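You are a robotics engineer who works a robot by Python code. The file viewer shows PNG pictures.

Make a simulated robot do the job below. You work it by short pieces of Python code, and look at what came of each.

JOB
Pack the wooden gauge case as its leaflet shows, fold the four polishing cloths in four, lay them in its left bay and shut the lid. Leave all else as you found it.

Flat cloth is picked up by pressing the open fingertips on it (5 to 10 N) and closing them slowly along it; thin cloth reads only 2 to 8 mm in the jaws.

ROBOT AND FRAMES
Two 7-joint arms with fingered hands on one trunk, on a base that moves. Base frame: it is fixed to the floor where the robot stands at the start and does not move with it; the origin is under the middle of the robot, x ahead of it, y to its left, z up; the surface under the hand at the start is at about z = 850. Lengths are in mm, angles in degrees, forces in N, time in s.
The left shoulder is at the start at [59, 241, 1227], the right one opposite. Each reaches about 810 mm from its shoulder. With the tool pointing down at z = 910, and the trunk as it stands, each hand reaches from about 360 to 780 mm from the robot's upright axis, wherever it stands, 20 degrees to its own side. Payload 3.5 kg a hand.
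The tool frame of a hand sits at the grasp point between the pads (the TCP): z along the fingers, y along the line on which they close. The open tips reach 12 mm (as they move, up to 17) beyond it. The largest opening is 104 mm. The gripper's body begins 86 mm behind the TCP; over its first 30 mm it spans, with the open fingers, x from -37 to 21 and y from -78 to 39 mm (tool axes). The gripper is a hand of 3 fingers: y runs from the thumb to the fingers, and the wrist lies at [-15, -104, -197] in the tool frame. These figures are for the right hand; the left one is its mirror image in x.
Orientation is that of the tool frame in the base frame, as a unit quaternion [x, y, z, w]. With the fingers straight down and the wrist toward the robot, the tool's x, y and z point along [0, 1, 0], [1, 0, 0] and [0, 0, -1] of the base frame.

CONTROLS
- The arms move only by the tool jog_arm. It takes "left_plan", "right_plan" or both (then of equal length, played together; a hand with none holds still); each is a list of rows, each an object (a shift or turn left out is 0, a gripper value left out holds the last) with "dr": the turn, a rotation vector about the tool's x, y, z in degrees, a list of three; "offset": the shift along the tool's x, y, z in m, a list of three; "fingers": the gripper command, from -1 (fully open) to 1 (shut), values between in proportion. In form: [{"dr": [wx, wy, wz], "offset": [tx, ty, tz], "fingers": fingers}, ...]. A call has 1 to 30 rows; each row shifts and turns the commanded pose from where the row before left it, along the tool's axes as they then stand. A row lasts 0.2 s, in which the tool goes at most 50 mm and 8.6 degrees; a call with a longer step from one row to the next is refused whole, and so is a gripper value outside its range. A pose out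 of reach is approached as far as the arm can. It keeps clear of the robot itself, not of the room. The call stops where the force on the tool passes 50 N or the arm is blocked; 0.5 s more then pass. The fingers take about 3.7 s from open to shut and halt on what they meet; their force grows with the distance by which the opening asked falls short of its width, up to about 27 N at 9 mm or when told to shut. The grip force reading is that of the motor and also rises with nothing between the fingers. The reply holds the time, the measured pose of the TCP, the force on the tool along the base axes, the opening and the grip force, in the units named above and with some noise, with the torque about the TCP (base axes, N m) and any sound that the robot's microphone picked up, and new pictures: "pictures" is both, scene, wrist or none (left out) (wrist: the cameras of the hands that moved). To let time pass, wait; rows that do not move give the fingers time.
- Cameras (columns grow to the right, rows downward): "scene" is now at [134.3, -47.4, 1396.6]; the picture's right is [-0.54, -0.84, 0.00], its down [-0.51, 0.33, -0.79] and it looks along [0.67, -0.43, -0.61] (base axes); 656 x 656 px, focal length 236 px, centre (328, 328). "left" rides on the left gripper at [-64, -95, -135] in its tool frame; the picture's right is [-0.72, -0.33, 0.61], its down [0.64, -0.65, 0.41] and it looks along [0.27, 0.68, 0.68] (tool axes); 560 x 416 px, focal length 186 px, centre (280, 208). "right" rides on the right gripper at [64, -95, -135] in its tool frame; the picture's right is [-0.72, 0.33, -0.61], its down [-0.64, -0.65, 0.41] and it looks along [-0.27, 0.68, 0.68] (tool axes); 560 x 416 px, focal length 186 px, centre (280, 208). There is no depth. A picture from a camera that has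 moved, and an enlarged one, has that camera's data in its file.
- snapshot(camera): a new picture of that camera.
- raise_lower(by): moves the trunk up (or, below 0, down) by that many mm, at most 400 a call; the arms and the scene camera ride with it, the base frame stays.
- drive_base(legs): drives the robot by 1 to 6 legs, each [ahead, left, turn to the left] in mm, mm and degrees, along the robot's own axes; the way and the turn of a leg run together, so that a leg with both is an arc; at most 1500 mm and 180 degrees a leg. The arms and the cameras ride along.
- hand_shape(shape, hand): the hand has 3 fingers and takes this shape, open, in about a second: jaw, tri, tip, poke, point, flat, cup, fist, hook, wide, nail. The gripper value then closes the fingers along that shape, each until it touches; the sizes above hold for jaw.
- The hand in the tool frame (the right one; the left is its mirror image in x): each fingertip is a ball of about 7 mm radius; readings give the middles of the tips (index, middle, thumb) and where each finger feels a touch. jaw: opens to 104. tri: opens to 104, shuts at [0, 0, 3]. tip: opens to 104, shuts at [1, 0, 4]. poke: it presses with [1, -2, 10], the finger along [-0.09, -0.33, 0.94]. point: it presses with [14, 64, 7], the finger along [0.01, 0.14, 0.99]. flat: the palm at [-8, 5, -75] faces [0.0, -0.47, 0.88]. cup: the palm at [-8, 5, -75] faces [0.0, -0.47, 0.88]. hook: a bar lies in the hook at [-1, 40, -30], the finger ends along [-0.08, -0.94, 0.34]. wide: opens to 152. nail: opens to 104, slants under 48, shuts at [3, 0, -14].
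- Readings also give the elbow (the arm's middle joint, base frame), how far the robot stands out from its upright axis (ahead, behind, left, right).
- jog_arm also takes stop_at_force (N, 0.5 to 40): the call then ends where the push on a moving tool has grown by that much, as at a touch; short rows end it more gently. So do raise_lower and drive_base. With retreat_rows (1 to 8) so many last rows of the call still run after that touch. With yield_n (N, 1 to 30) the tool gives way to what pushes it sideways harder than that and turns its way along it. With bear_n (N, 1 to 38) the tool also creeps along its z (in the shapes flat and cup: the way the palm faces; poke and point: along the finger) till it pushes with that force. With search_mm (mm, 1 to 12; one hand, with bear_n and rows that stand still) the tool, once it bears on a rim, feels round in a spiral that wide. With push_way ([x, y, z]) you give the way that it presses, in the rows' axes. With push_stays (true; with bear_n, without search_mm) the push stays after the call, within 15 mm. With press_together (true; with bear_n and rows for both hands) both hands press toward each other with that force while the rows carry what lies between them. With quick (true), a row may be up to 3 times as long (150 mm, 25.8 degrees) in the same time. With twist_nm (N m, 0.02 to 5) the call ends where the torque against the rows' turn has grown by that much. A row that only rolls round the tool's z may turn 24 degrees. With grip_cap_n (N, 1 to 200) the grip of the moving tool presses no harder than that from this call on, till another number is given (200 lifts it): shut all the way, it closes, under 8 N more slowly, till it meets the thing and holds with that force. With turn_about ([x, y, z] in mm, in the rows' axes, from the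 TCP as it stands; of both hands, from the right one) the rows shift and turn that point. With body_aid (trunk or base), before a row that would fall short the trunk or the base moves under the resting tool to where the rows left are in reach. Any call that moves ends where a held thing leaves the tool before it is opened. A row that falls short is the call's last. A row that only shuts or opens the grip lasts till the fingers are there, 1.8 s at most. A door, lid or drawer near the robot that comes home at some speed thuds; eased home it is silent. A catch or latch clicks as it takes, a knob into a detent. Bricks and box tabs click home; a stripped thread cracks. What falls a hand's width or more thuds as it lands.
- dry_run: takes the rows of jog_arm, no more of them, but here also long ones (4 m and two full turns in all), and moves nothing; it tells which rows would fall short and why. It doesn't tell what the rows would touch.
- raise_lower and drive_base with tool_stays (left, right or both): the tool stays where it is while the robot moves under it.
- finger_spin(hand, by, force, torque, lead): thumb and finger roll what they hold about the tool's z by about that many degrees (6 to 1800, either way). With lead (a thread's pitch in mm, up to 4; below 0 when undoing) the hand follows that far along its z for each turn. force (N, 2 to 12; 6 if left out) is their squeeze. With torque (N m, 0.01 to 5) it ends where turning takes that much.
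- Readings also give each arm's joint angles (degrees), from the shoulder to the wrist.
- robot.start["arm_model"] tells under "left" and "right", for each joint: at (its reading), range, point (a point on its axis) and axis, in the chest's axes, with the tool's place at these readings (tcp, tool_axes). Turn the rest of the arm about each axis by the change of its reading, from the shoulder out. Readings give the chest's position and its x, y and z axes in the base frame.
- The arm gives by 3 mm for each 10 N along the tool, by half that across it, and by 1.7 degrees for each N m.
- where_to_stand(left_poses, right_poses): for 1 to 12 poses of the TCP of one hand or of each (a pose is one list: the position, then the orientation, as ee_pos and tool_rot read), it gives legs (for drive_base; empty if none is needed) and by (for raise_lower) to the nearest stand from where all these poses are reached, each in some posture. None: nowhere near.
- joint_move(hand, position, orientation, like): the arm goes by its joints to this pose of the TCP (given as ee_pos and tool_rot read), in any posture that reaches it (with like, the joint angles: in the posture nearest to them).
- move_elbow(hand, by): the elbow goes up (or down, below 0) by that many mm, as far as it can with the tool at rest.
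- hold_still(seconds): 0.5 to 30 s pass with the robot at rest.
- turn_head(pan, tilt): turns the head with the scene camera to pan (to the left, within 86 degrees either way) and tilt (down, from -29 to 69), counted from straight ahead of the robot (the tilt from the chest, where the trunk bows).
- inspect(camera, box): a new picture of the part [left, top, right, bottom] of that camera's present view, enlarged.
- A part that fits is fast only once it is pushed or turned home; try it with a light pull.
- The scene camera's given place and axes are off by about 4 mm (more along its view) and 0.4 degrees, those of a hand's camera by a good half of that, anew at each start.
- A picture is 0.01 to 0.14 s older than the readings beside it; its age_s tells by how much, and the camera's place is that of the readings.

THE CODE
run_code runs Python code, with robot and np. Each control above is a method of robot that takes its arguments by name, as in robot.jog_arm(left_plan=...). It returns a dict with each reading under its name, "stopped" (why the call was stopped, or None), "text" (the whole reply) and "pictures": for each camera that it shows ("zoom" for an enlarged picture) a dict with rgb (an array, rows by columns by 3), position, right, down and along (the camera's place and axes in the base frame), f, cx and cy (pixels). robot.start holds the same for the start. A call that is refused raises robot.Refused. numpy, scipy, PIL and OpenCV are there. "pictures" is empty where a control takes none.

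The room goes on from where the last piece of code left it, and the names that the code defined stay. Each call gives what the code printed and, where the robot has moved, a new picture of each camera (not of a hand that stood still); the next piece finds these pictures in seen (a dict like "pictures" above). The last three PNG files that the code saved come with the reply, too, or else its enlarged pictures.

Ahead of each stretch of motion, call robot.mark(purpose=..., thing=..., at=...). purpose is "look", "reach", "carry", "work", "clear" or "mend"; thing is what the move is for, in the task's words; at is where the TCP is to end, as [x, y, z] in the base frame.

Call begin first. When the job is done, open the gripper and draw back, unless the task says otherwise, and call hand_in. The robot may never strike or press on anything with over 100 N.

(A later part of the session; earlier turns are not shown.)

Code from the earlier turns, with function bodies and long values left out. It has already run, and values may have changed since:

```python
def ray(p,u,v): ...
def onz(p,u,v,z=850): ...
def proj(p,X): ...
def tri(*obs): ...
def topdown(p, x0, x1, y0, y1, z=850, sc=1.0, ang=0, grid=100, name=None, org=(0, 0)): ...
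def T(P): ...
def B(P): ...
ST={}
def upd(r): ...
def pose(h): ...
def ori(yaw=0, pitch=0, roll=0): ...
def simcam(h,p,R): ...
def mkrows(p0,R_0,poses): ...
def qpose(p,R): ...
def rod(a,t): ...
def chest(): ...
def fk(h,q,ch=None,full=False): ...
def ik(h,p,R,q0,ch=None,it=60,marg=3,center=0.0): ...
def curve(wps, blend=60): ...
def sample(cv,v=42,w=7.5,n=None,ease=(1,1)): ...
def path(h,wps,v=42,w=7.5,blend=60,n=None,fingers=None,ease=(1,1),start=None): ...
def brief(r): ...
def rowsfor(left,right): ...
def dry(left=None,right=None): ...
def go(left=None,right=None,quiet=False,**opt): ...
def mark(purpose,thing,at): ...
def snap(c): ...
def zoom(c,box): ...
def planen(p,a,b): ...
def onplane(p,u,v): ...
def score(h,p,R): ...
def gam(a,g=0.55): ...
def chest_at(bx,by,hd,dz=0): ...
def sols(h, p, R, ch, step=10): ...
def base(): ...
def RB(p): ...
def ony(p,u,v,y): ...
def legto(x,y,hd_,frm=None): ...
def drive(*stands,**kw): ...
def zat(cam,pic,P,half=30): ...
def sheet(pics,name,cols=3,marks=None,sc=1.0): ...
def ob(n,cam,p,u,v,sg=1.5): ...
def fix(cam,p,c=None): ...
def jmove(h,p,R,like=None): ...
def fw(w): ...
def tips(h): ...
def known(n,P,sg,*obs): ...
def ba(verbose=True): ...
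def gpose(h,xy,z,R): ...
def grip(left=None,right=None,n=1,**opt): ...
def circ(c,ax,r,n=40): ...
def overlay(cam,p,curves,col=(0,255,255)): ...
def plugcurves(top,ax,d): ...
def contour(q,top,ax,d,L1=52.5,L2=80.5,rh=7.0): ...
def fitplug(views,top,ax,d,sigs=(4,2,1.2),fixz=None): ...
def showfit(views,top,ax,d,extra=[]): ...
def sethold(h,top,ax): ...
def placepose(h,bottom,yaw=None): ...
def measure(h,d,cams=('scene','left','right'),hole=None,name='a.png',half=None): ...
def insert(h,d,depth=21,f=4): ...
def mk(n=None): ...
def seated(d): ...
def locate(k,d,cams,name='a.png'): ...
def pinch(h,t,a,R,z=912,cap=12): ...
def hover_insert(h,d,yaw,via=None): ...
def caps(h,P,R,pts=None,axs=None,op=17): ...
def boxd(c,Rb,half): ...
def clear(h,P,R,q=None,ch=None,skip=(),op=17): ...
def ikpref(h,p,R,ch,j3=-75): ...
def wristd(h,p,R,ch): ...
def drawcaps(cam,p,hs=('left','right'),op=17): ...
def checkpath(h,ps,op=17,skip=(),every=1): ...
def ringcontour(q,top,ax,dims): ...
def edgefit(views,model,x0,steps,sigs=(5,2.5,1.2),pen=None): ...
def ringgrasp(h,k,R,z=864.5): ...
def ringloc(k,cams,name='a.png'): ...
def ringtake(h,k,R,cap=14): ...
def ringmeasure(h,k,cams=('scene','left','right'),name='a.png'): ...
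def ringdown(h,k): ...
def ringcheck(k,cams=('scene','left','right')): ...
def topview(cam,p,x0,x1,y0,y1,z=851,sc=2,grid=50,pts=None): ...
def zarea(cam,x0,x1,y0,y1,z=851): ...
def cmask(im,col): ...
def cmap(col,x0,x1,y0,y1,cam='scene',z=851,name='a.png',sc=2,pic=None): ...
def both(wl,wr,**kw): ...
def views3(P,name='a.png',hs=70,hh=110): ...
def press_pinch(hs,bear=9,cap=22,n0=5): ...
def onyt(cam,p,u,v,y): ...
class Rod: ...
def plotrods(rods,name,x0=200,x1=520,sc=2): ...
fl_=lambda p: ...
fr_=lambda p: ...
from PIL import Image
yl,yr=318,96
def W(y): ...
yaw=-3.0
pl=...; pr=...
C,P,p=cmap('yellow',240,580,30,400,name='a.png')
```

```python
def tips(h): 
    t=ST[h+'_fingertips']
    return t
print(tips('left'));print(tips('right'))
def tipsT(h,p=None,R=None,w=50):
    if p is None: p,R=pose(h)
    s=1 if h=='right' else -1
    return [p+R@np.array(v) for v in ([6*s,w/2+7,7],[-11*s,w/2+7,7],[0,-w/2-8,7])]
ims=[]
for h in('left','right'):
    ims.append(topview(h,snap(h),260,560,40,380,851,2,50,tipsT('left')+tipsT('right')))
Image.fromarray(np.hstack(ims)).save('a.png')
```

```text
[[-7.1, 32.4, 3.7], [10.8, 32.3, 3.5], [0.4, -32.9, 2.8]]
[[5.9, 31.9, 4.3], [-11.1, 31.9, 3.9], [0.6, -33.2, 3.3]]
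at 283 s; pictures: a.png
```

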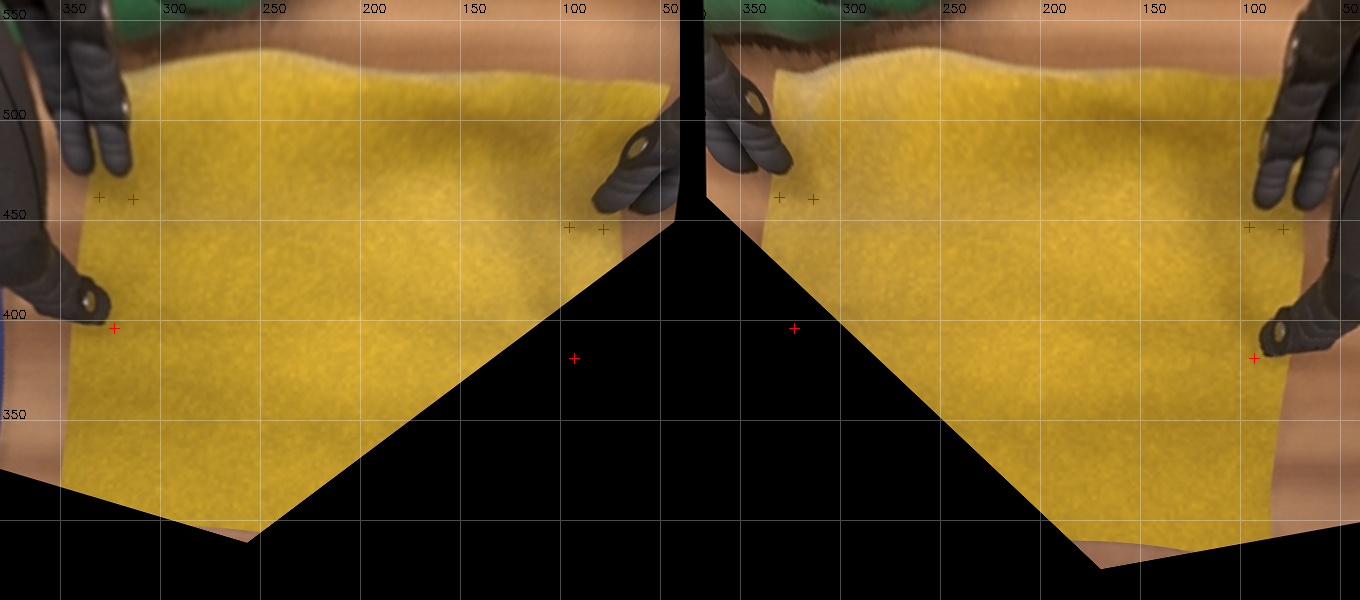

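```python
pl,pr=both([((431,319,865),ori(yaw,-2))],[((415,91,865),ori(yaw,-2))],v=10)
go(pl,pr,quiet=True)
press_pinch(['left','right'],bear=9,cap=22)
views3((420,205,860),'a.png',hs=80)
```

```text
t=288.1 stopped=None
L p=[431.9 318.3 862.4] ori=[-3.1 -1.6 -0.1] F=[0.7 1.8 9.4] w=0.0 gf=21.4 jaw q=[80, 20, -97, 74, 45, -55, 67]
R p=[415.8  92.  863. ] ori=[-3.1 -1.6  0.2] F=[ 0.9 -0.8  8.5] w=0.0 gf=22.2 jaw q=[70, 27, -82, 82, 35, -66, 68]
left_mean force: [1.93, 0.31, 7.95]
right_mean force: [0.88, -1.14, 8.21]
left joints allow a turn about the tool's z of: [30.0, -70.0]
right joints allow a turn about the tool's z of: [80.0, -90.0]
left [[-6.9, 3.7, 4.7], [11.9, 1.1, 2.6], [-1.4, -8.0, 3.6]]
right [[6.0, 3.5, 3.8], [-10.9, 4.0, 4.0], [-0.4, -8.2, 3.9]]
at 288 s; pictures: scene, right, left, a.png
```

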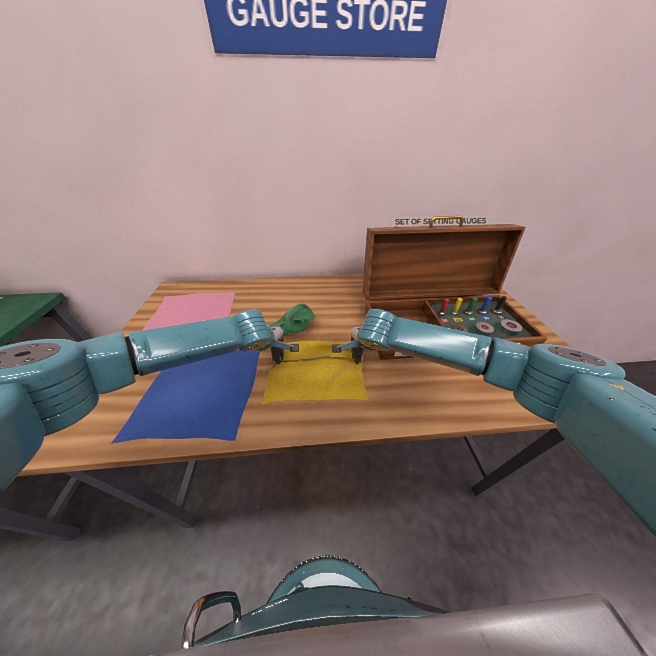

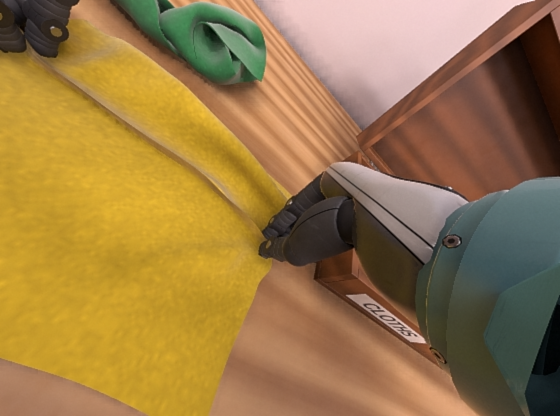

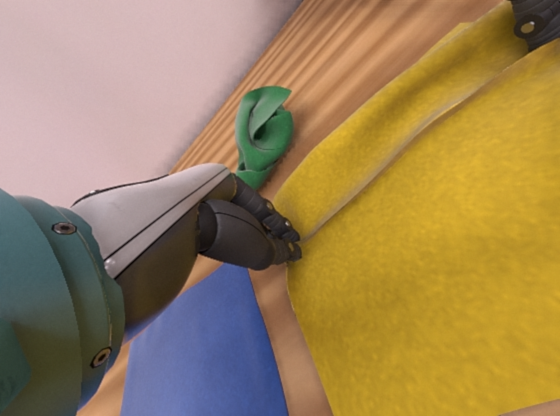

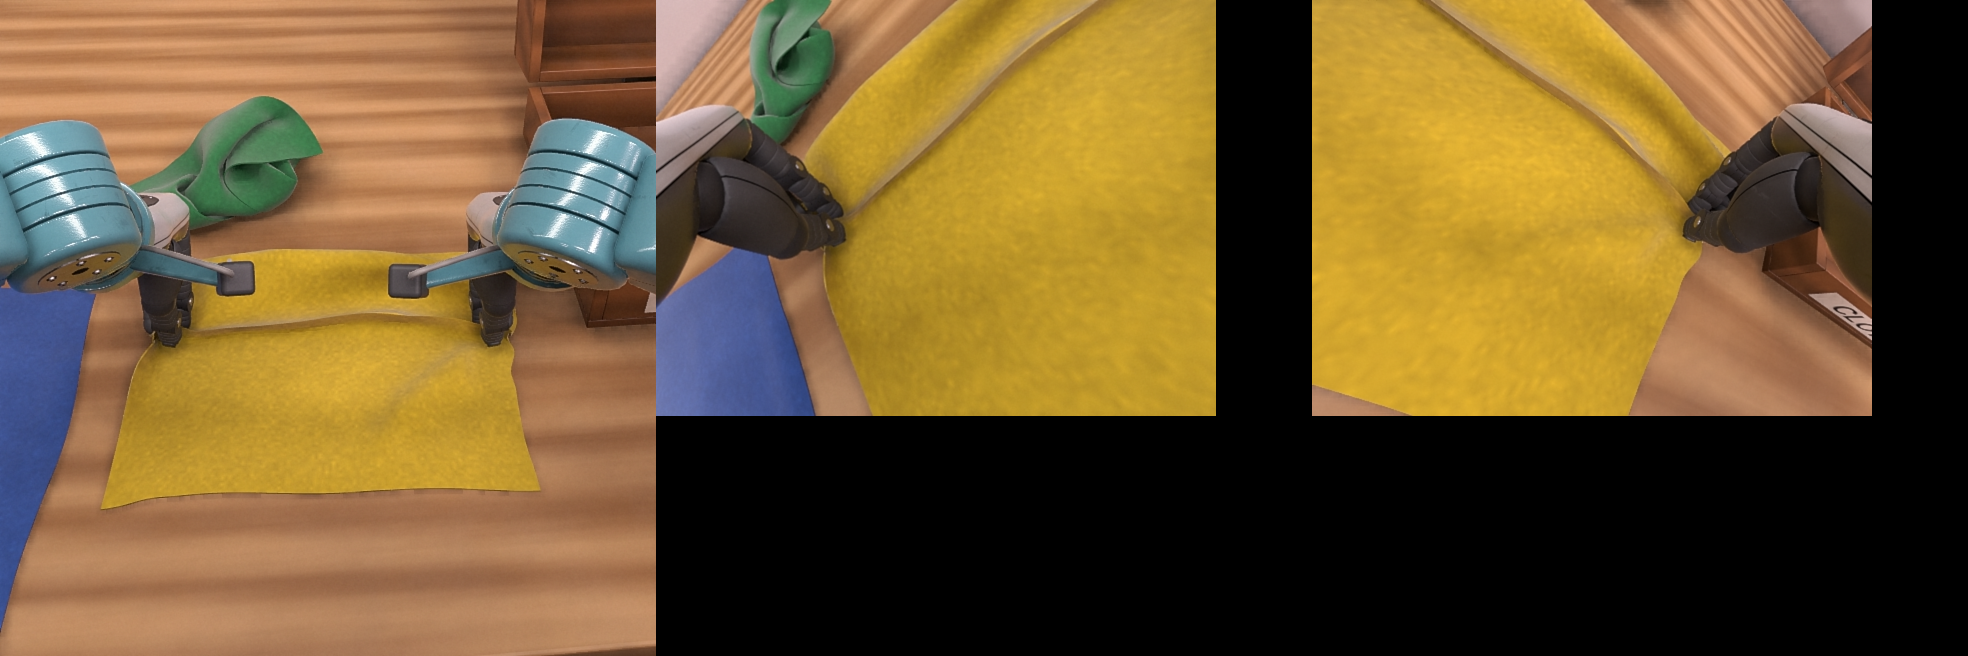

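```python
C,P,p=cmap('yellow',240,580,30,400,name='b.png')
for y in (95,210,320):
    s=P[abs(P[:,1]-y)<1];print(y,s[:,0].min().round(1))
mark('work','yellow polishing cloth',(420,205,1003))
pl,pr=both([((431,319,900),ori(-3,0)),((422,319.5,1003),ori(0,0))],[((416,91,900),ori(-3,0)),((422,90.5,1003),ori(0,0))],v=22,blend=20)
go(pl,pr)
sheet([zat('scene',fix('scene',snap('scene')),(422,205,930),80),snap('left'),snap('right')],'a.png',3)
```

```text
yellow area 44553 {'FL': [480.0, 306.0], 'FR': [497.0, 104.0], 'NL': [296.0, 350.0], 'NR': [288.0, 83.0]}
95 288.8
210 296.2
320 301.8
t=290.4 stopped=None
L p=[422.4 319.6 997.3] ori=[-0.1 -0.9  0.3] F=[ 1.4  0.3 -0.5] w=0.0 gf=21.7 jaw q=[93, 25, -92, 87, 54, -72, 68]
R p=[421.9  90.4 997.8] ori=[ 0.3 -0.1 -0.2] F=[ 0.1  0.  -0.6] w=0.0 gf=21.8 jaw q=[82, 31, -76, 92, 46, -78, 60]
left joints allow a turn about the tool's z of: [100.0, -80.0]
right joints allow a turn about the tool's z of: [90.0, -100.0]
at 291 s; pictures: scene, right, left, b.png, a.png
```

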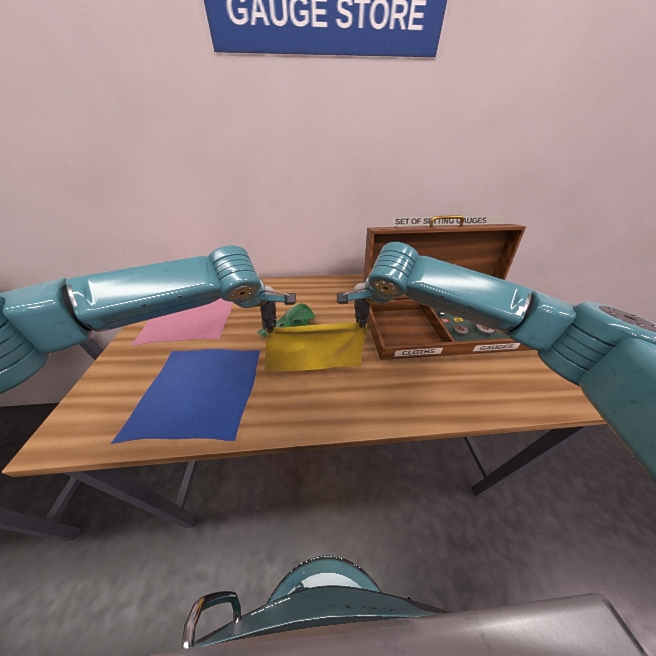

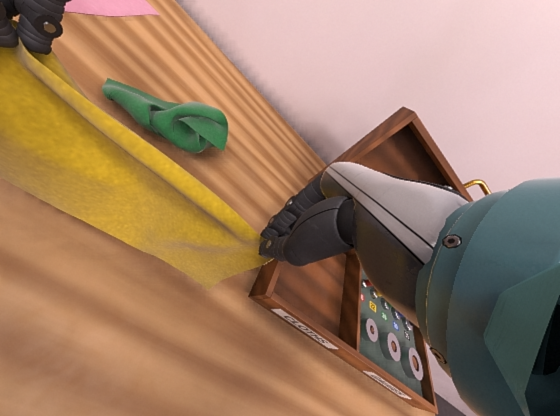

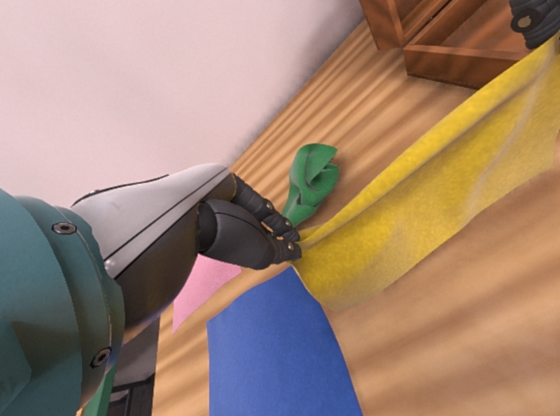

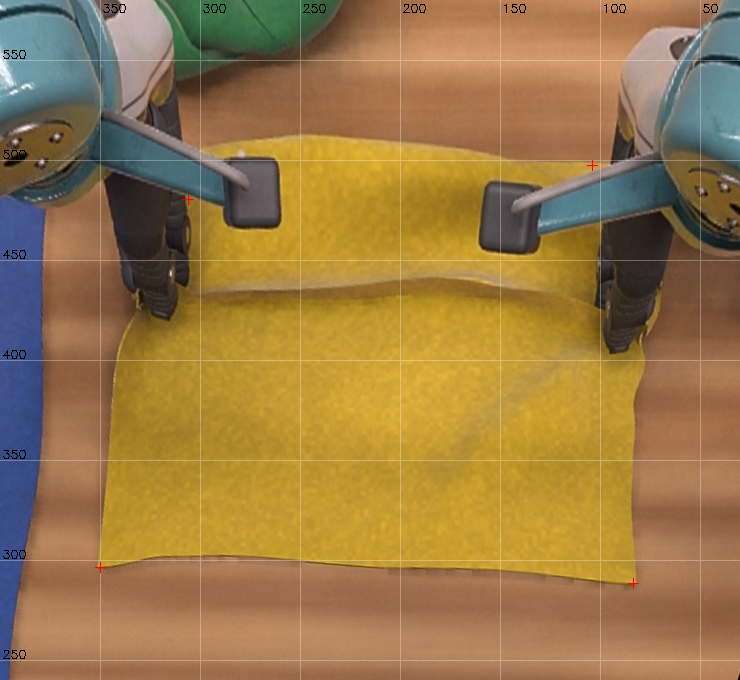

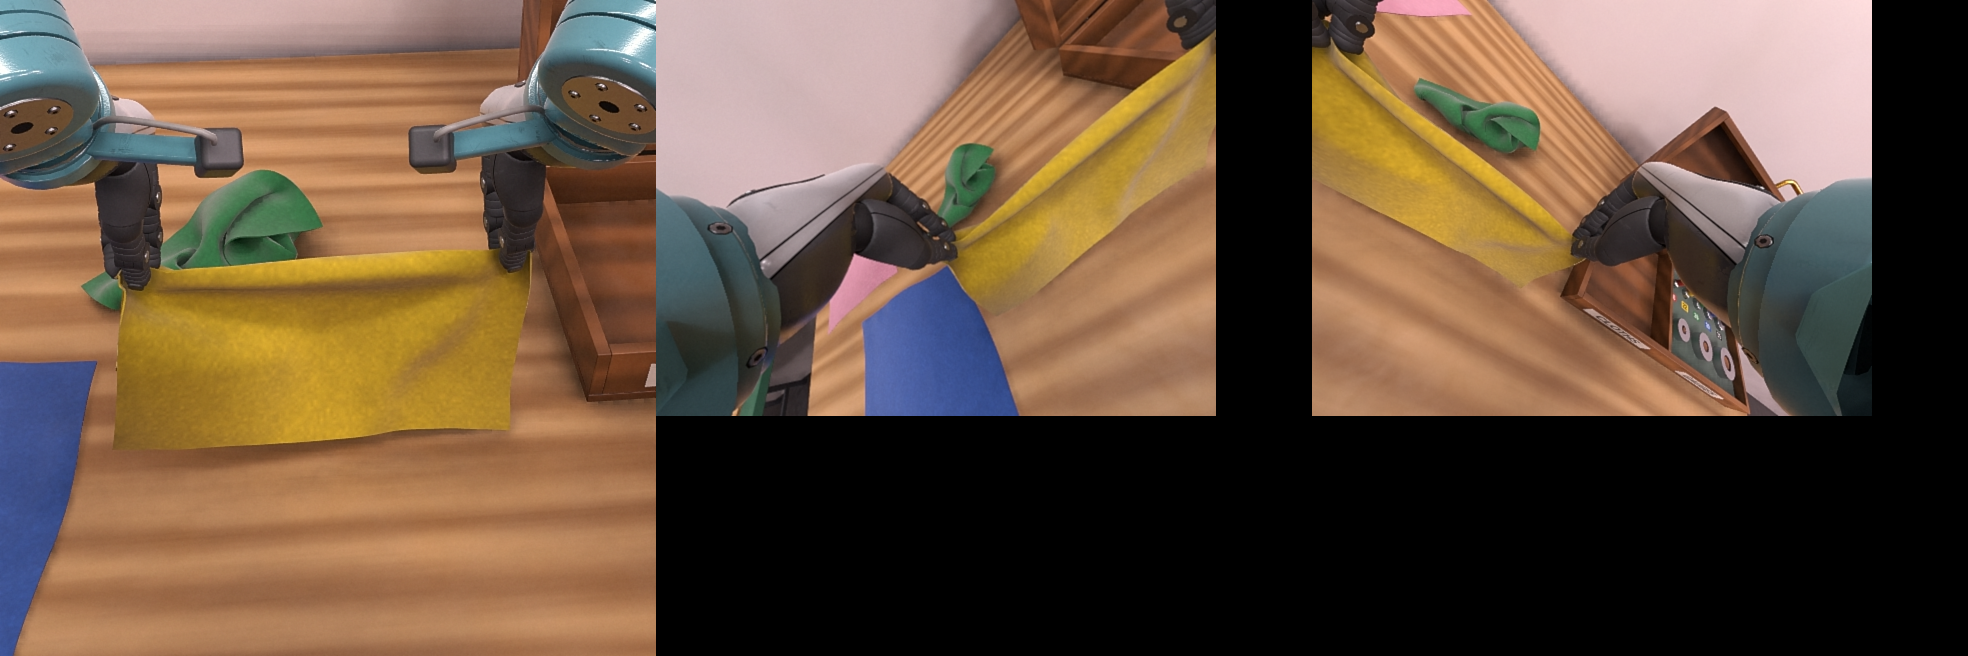

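```python
ps=zat('scene',fix('scene',snap('scene')),(422,330,930),30)
ps2=zat('scene',fix('scene',snap('scene')),(422,80,930),30)
pl_=zoom('left',[270,240,400,336]);pr_=zoom('right',[160,215,290,311])
sheet([ps,ps2,pl_,pr_],'a.png',2)
```

```text
at 292 s; pictures: a.png
```

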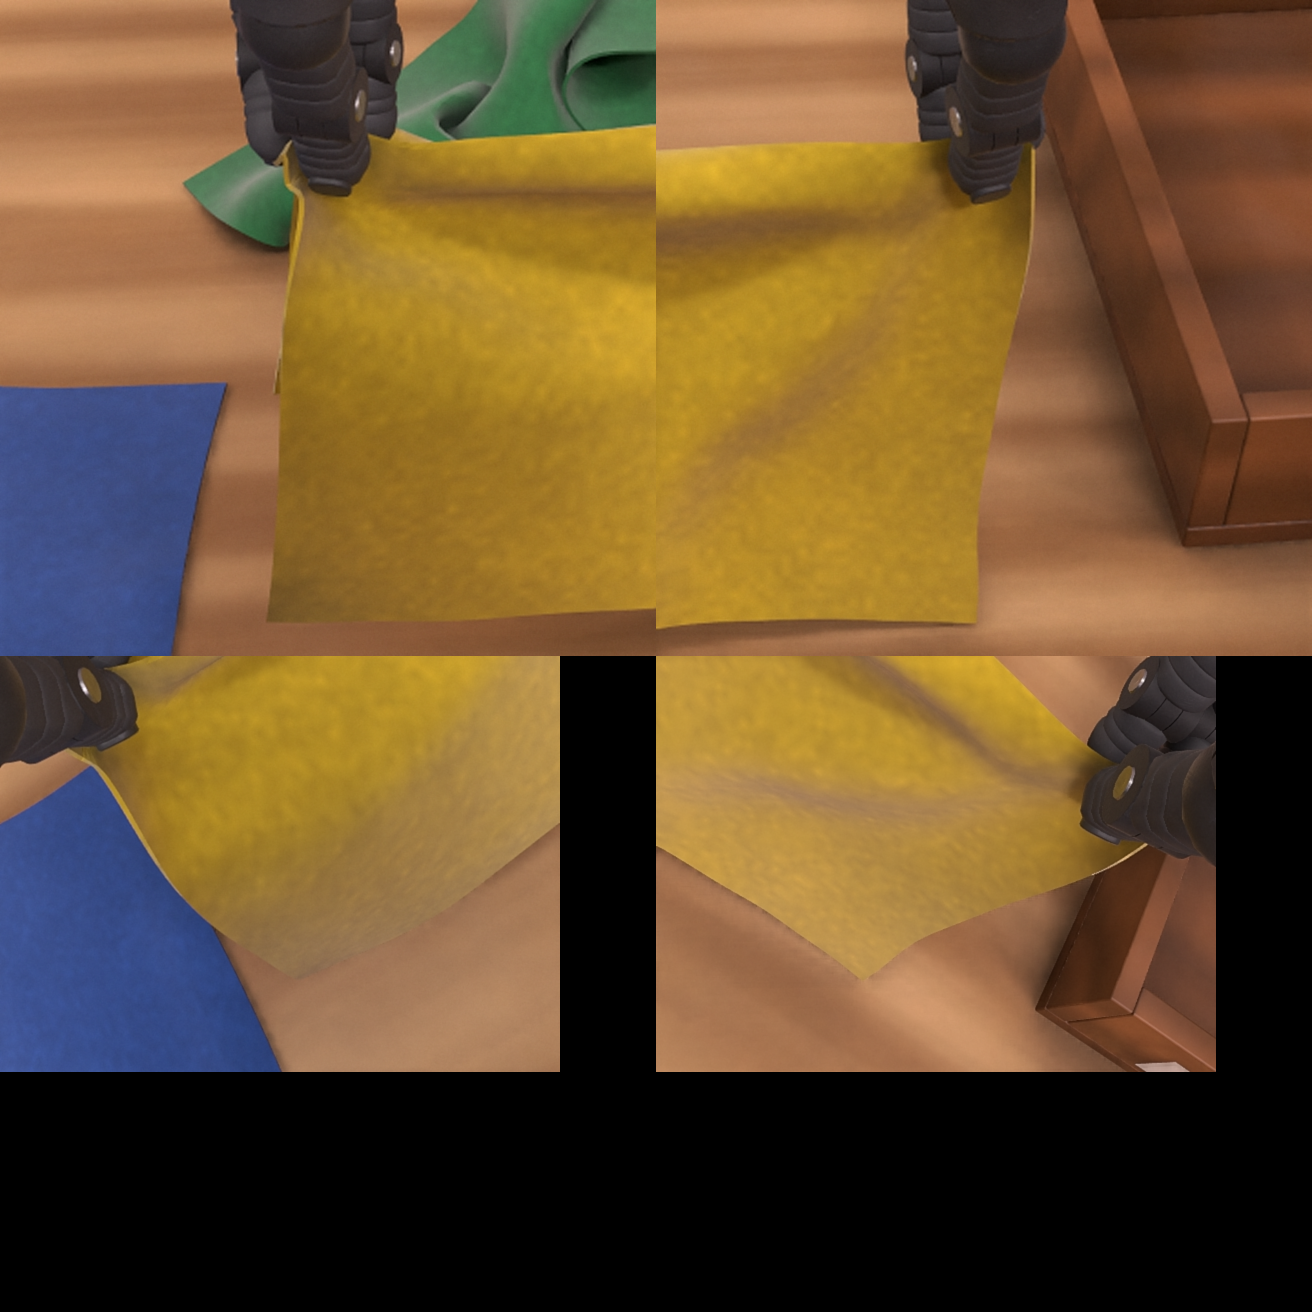

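```python
X,e=tri((fix('scene',ps),267,621),(fix('left',pl_),297,978-656));print('NL',T(X),e)
X,e=tri((fix('scene',ps2),976-656,623),(fix('right',pr_),863-656,981-656));print('NR',T(X),e)
def onx(cam,p,u,v,x):
    o,d=ray(fix(cam,p),u,v);o=T(o);d=T(d);return o+d*(x-o[0])/d[0]
for x in (410,420,430,440): print(onx('scene',ps,274,393,x))
print('apex',onx('scene',ps,285,145,422),onx('scene',ps2,1033-656,147,422))
sheet([zat('scene',fix('scene',snap('scene')),(422,338,930),14)],'a.png',1)
```

```text
NL [376.  349.  878.9] [0.9, 0.9]
NR [393.1  81.5 852. ] [0.5, 0.5]
[410.  342.9 922.6]
[420.  345.9 912. ]
[430.  348.9 901.5]
[440.  351.8 890.9]
apex [422.  330.1 991.4] [422.   76.8 990.7]
at 292 s; pictures: a.png
```

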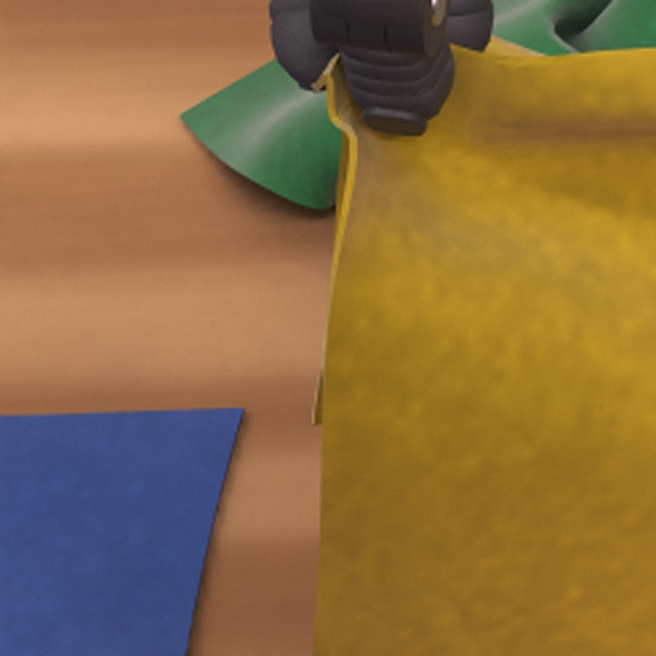

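```python
import time
time.sleep(2.0)
ps=zat('scene',fix('scene',snap('scene')),(422,330,930),30)
ps2=zat('scene',fix('scene',snap('scene')),(422,80,930),30)
pl_=zoom('left',[270,240,400,336]);pr_=zoom('right',[160,215,290,311])
sheet([ps,ps2,pl_,pr_],'a.png',2)
```

```text
at 292 s; pictures: a.png
```

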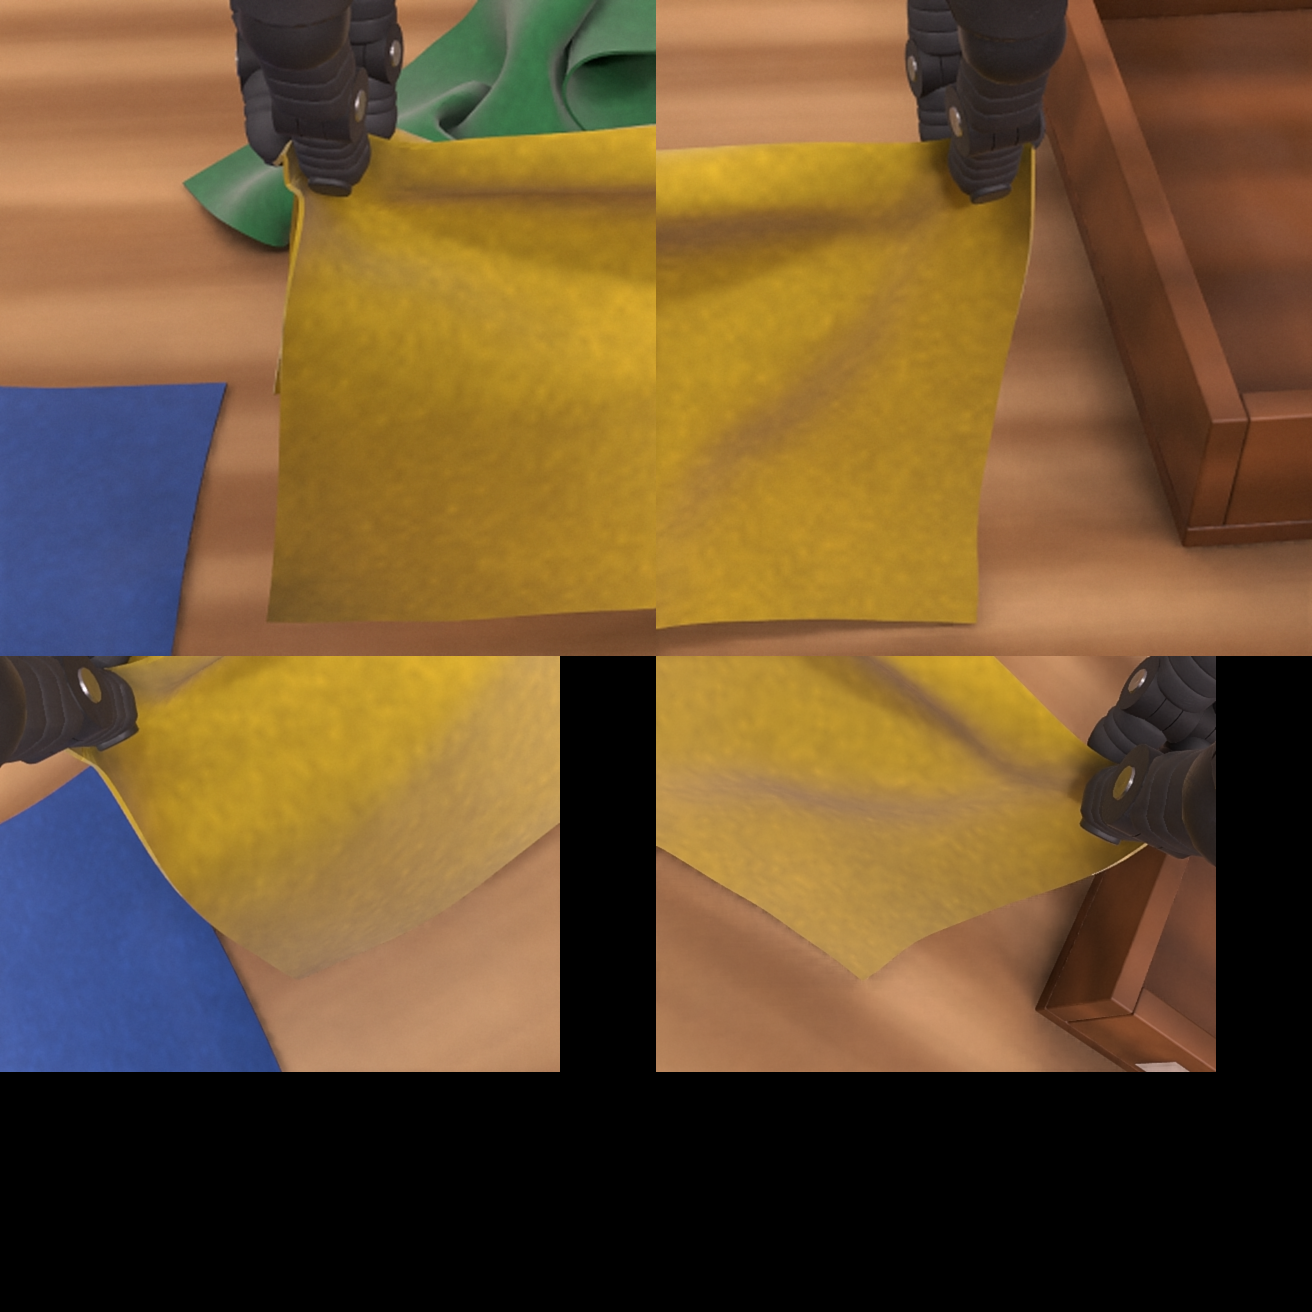

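```python
mark('work','yellow polishing cloth',(245,205,870))
pl,pr=both([((440,319.8,1016),None),((468,319.8,1016),ori(0,0))],[((440,90.2,1016),None),((468,90.2,1016),ori(0,0))],v=20,blend=15)
go(pl,pr)
time.sleep(1.5)
ps=zat('scene',fix('scene',snap('scene')),(468,330,945),30)
ps2=zat('scene',fix('scene',snap('scene')),(468,80,945),30)
pl_=zoom('left',[270,240,400,336]);pr_=zoom('right',[160,215,290,311])
sheet([ps,ps2,pl_,pr_],'a.png',2)
```

```text
t=293.5 stopped=None
L p=[ 467.9  320.3 1016.2] ori=[0.3 0.5 0.1] F=[ 0.8  0.5 -0.4] w=0.0 gf=22.2 jaw q=[94, 20, -89, 74, 56, -68, 60]
R p=[ 468.2   89.8 1015.8] ori=[-0.2 -0.3 -0.2] F=[-0.1 -0.  -0.3] w=0.0 gf=21.8 jaw q=[85, 25, -74, 77, 49, -75, 52]
left joints allow a turn about the tool's z of: [70.0, -60.0]
right joints allow a turn about the tool's z of: [70.0, -80.0]
at 295 s; pictures: scene, right, left, a.png
```

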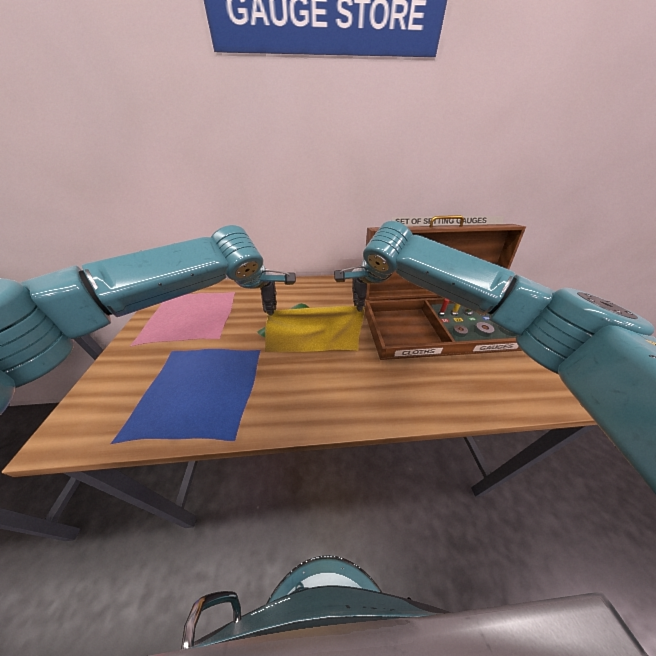

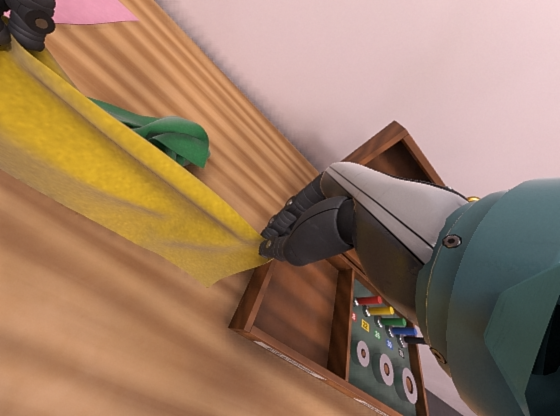

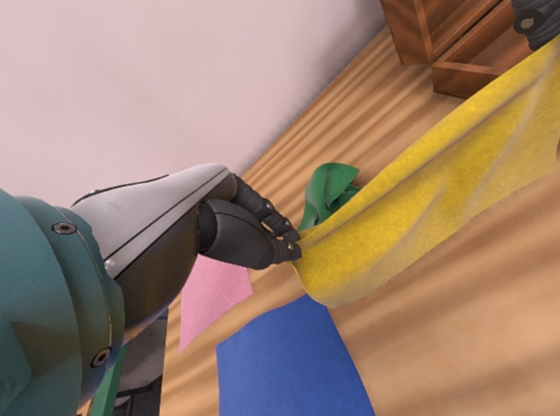

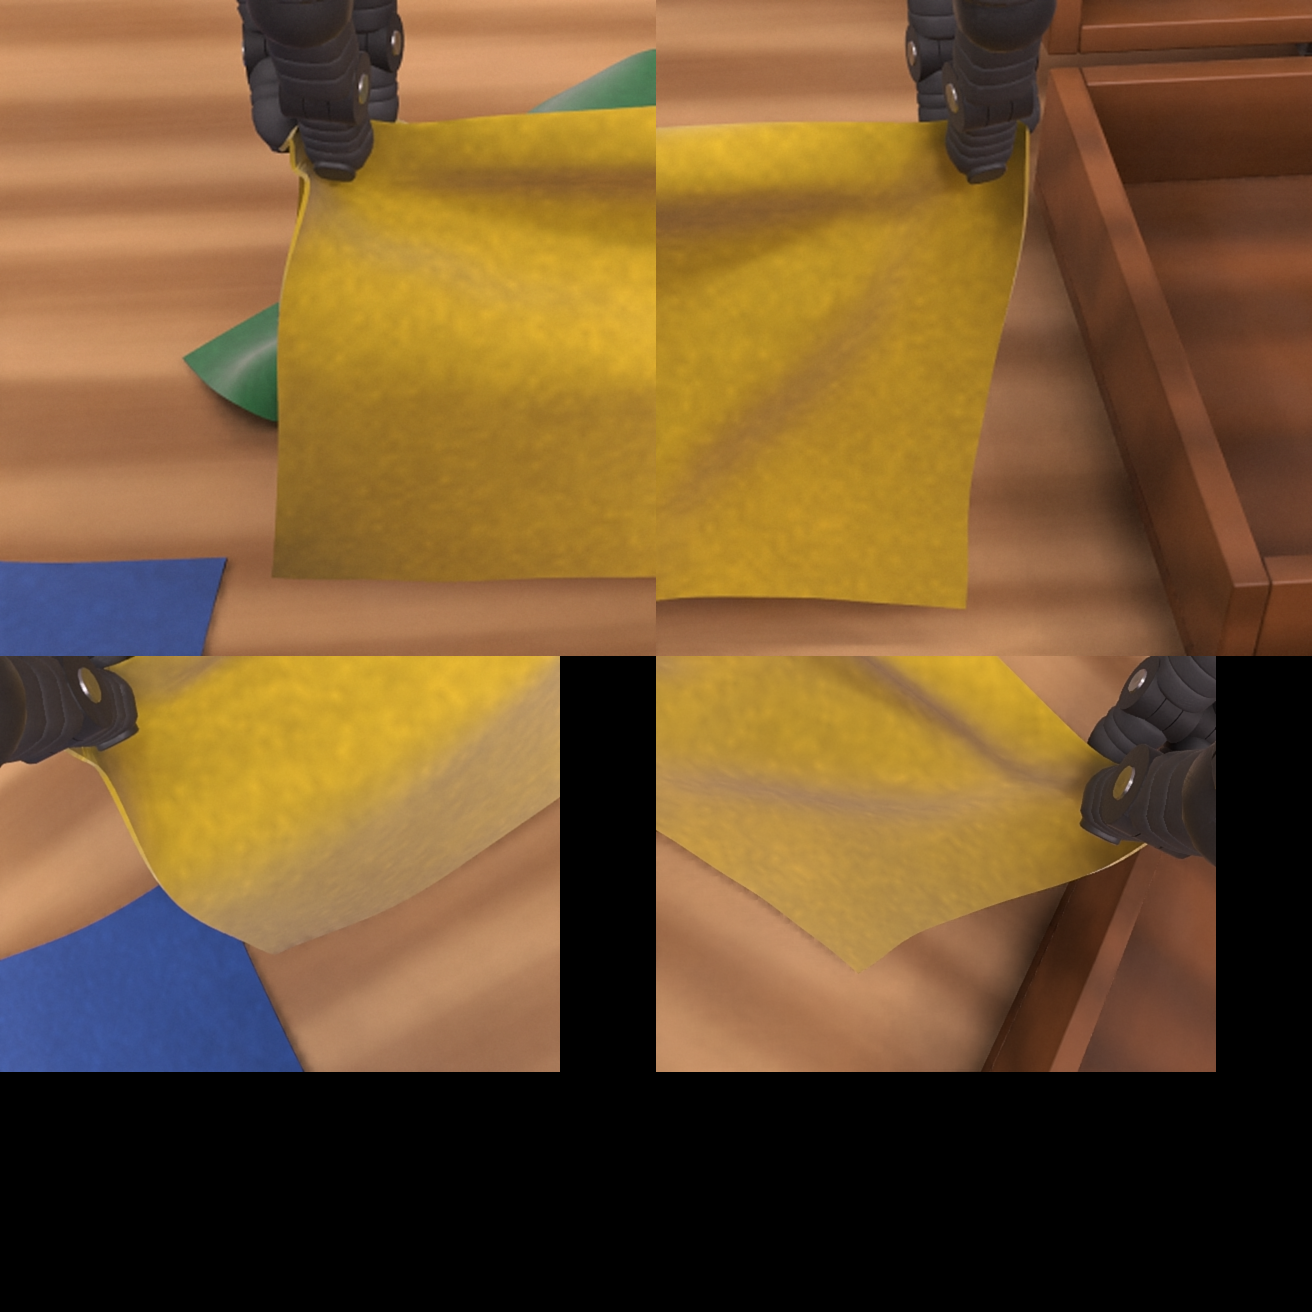

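```python
X,e=tri((fix('scene',ps),272,577),(fix('left',pl_),274,954-656));print('NL',T(X),e,np.linalg.norm(T(X)-[468,320,1012]))
X,e=tri((fix('scene',ps2),966-656,608),(fix('right',pr_),858-656,971-656));print('NR',T(X),e,np.linalg.norm(T(X)-[468,90,1012]))
a=zoom('scene',[255,290,375,365]);b=zoom('right',[0,0,160,119]);c=zoom('left',[400,0,560,200])
sheet([a,b,c],'a.png',3)
```

```text
NL [432.1 351.6 896.6] [1.2, 1.2] 124.91040512223483
NR [440.6  83.5 869.3] [0.1, 0.1] 145.42795295863456
at 295 s; pictures: a.png
```

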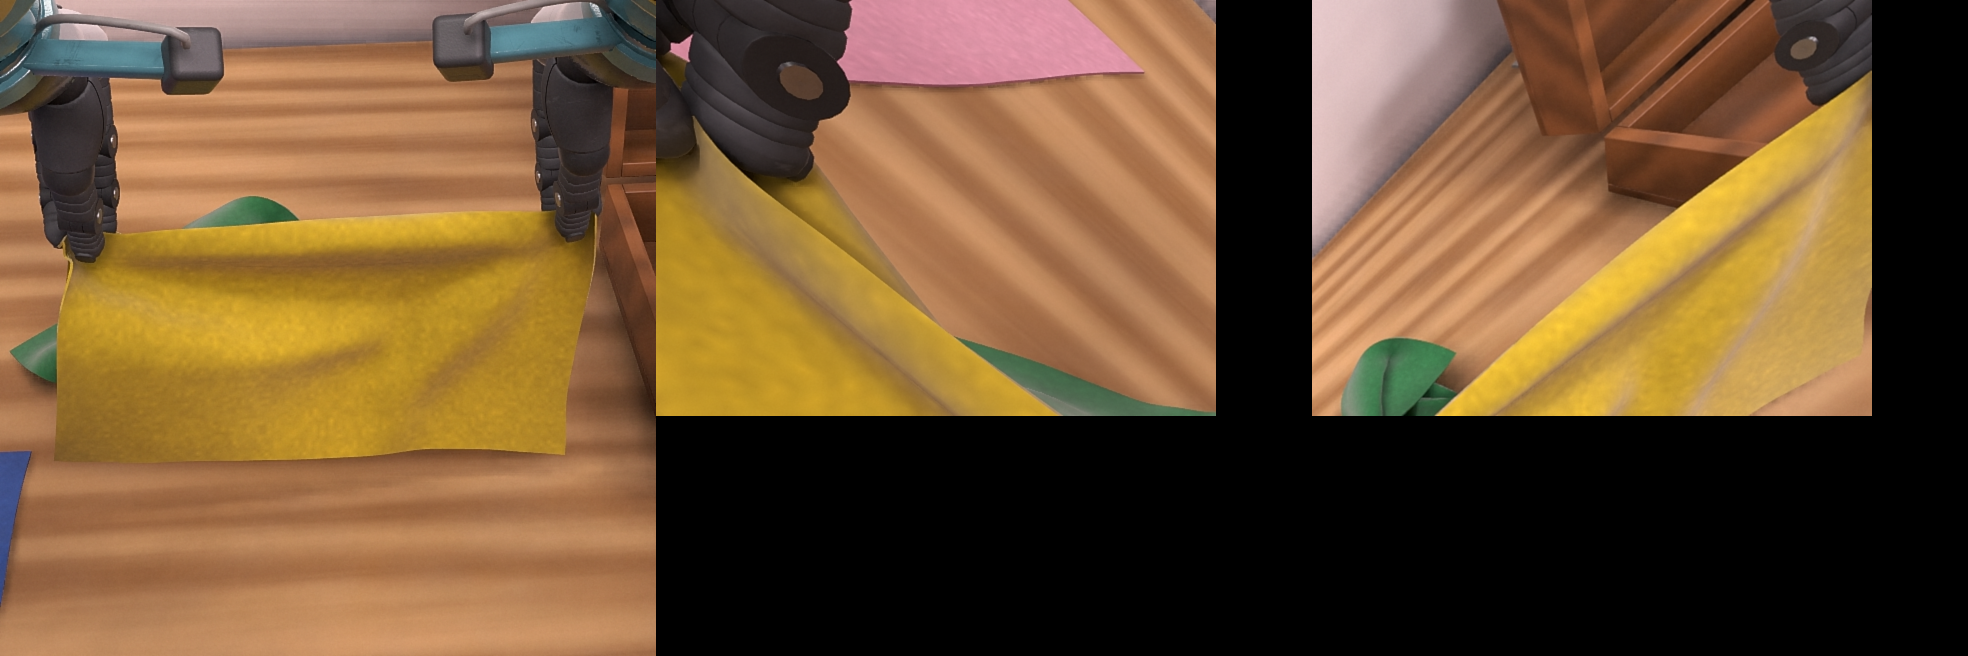

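```python
rows=[{'offset':[0,0,-0.14]},{'offset':[0,0,0]},{'offset':[0,0,0.14]},{'offset':[0,0,0]}]
print(robot.dry_run(left_plan=rows,right_plan=rows)['text'][:400])
def hangview(name='a.png'):
    c=(pose('left')[0]+pose('right')[0])/2
    a=zat('scene',fix('scene',snap('scene')),c-[0,0,60],62)
    b=zoom('left',[260,100,560,323]);d=zoom('right',[0,100,300,323])
    sheet([a,b,d],name,3);return a,b,d
```

```text
every row is in reach
left fingertips at the last pose, as now bent (base frame): [[555.0, 115.0, 1011.0], [557.0, 135.0, 1014.0], [545.0, 124.0, 1012.0]]
right fingertips at the last pose, as now bent (base frame): [[474.0, -86.0, 1012.0], [468.0, -101.0, 1013.0], [461.0, -87.0, 1012.0]]
at 295 s; pictures: scene
```

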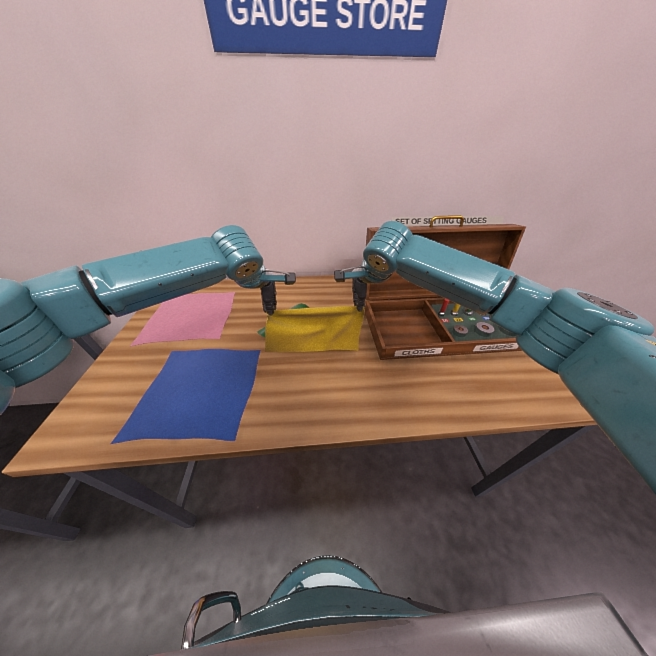

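```python
mark('mend','yellow polishing cloth',(468,205,1016))
r=upd(robot.jog_arm(left_plan=rows,right_plan=rows,quick=True));brief(r)
time.sleep(2.0)
ps=zat('scene',fix('scene',snap('scene')),(468,330,945),30)
ps2=zat('scene',fix('scene',snap('scene')),(468,80,945),30)
pl_=zoom('left',[270,240,400,336]);pr_=zoom('right',[160,215,290,311])
sheet([ps,ps2,pl_,pr_],'a.png',2)
```

```text
t=296.3 stopped=None
L p=[ 468.3  320.2 1016.2] ori=[ 0.2  0.3 -0.1] F=[ 0.6  1.  -0.5] w=0.0 gf=21.6 jaw q=[95, 20, -90, 74, 57, -68, 60]
R p=[ 467.8   90.  1015.6] ori=[-0.2 -0.3 -0.2] F=[ 0.7  0.2 -0.4] w=0.0 gf=22.0 jaw q=[86, 25, -75, 77, 50, -75, 53]
left joints allow a turn about the tool's z of: [70.0, -60.0]
right joints allow a turn about the tool's z of: [70.0, -80.0]
at 299 s; pictures: scene, a.png
```

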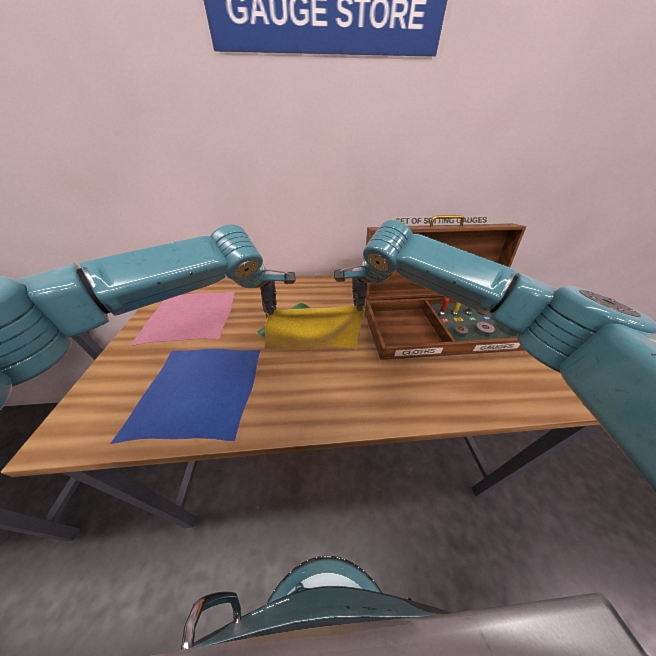

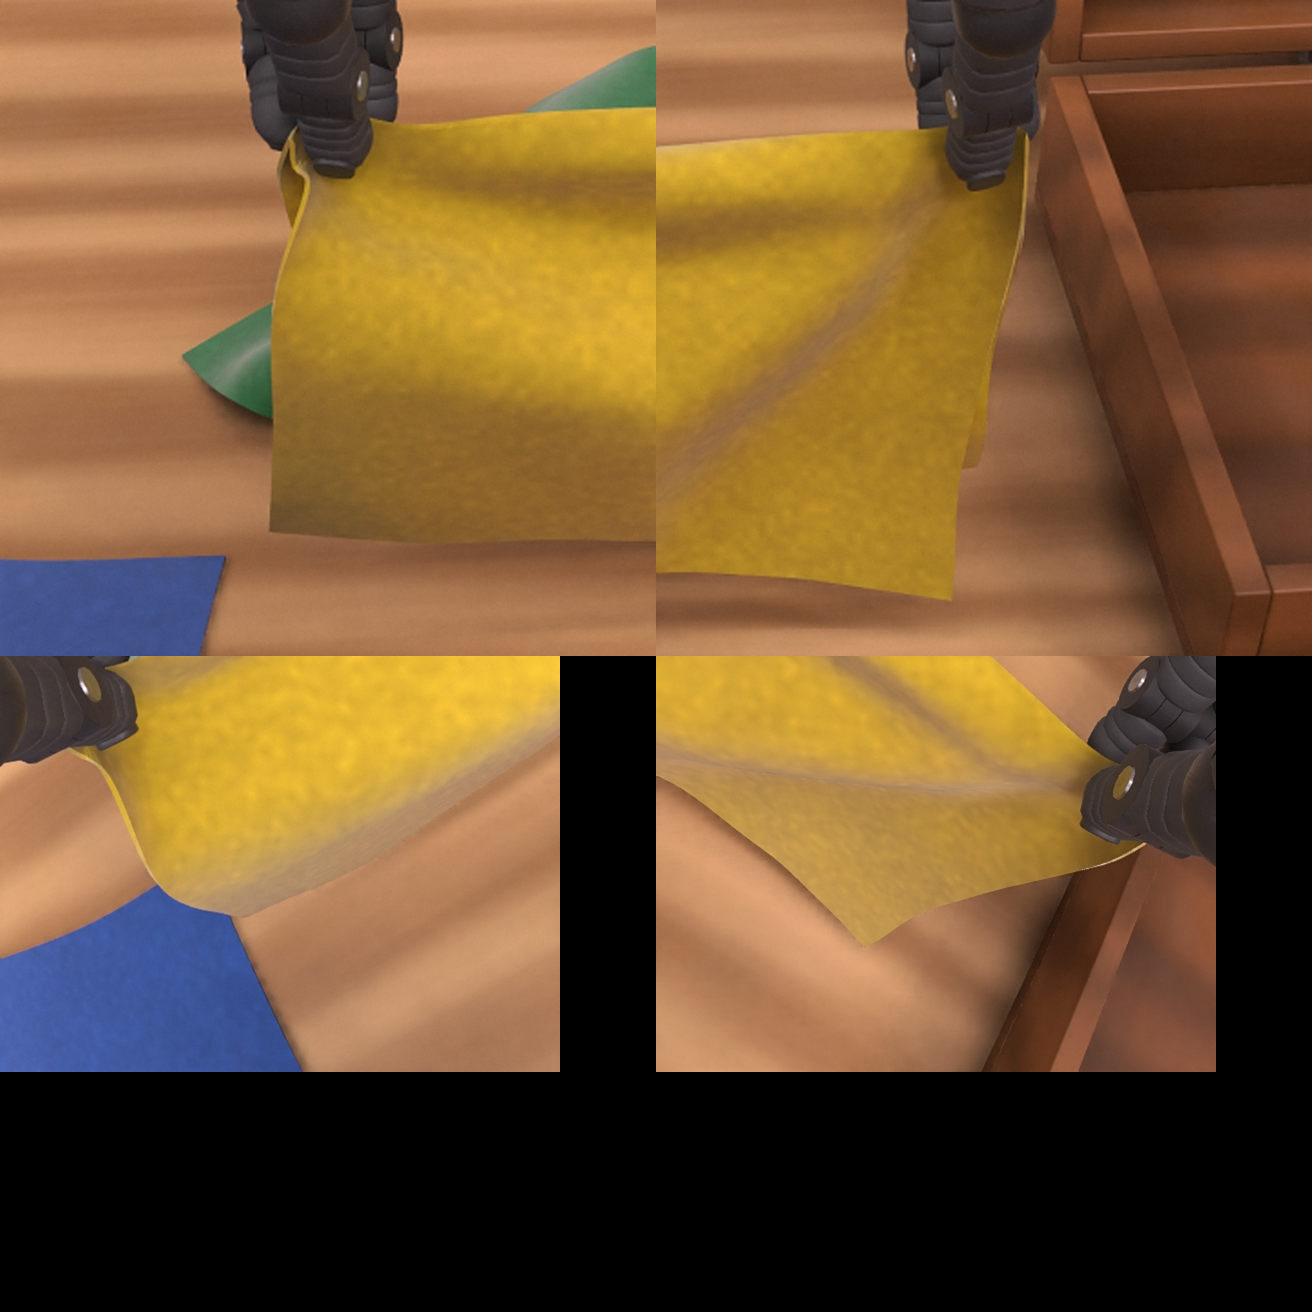

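```python
time.sleep(2.0)
ps=zat('scene',fix('scene',snap('scene')),(468,330,945),30)
ps2=zat('scene',fix('scene',snap('scene')),(468,80,945),30)
pl_=zoom('left',[270,240,400,336]);pr_=zoom('right',[160,215,290,311])
sheet([ps,ps2,pl_,pr_],'a.png',2)
a=hangview('b.png')
```

```text
at 299 s; pictures: a.png, b.png
```

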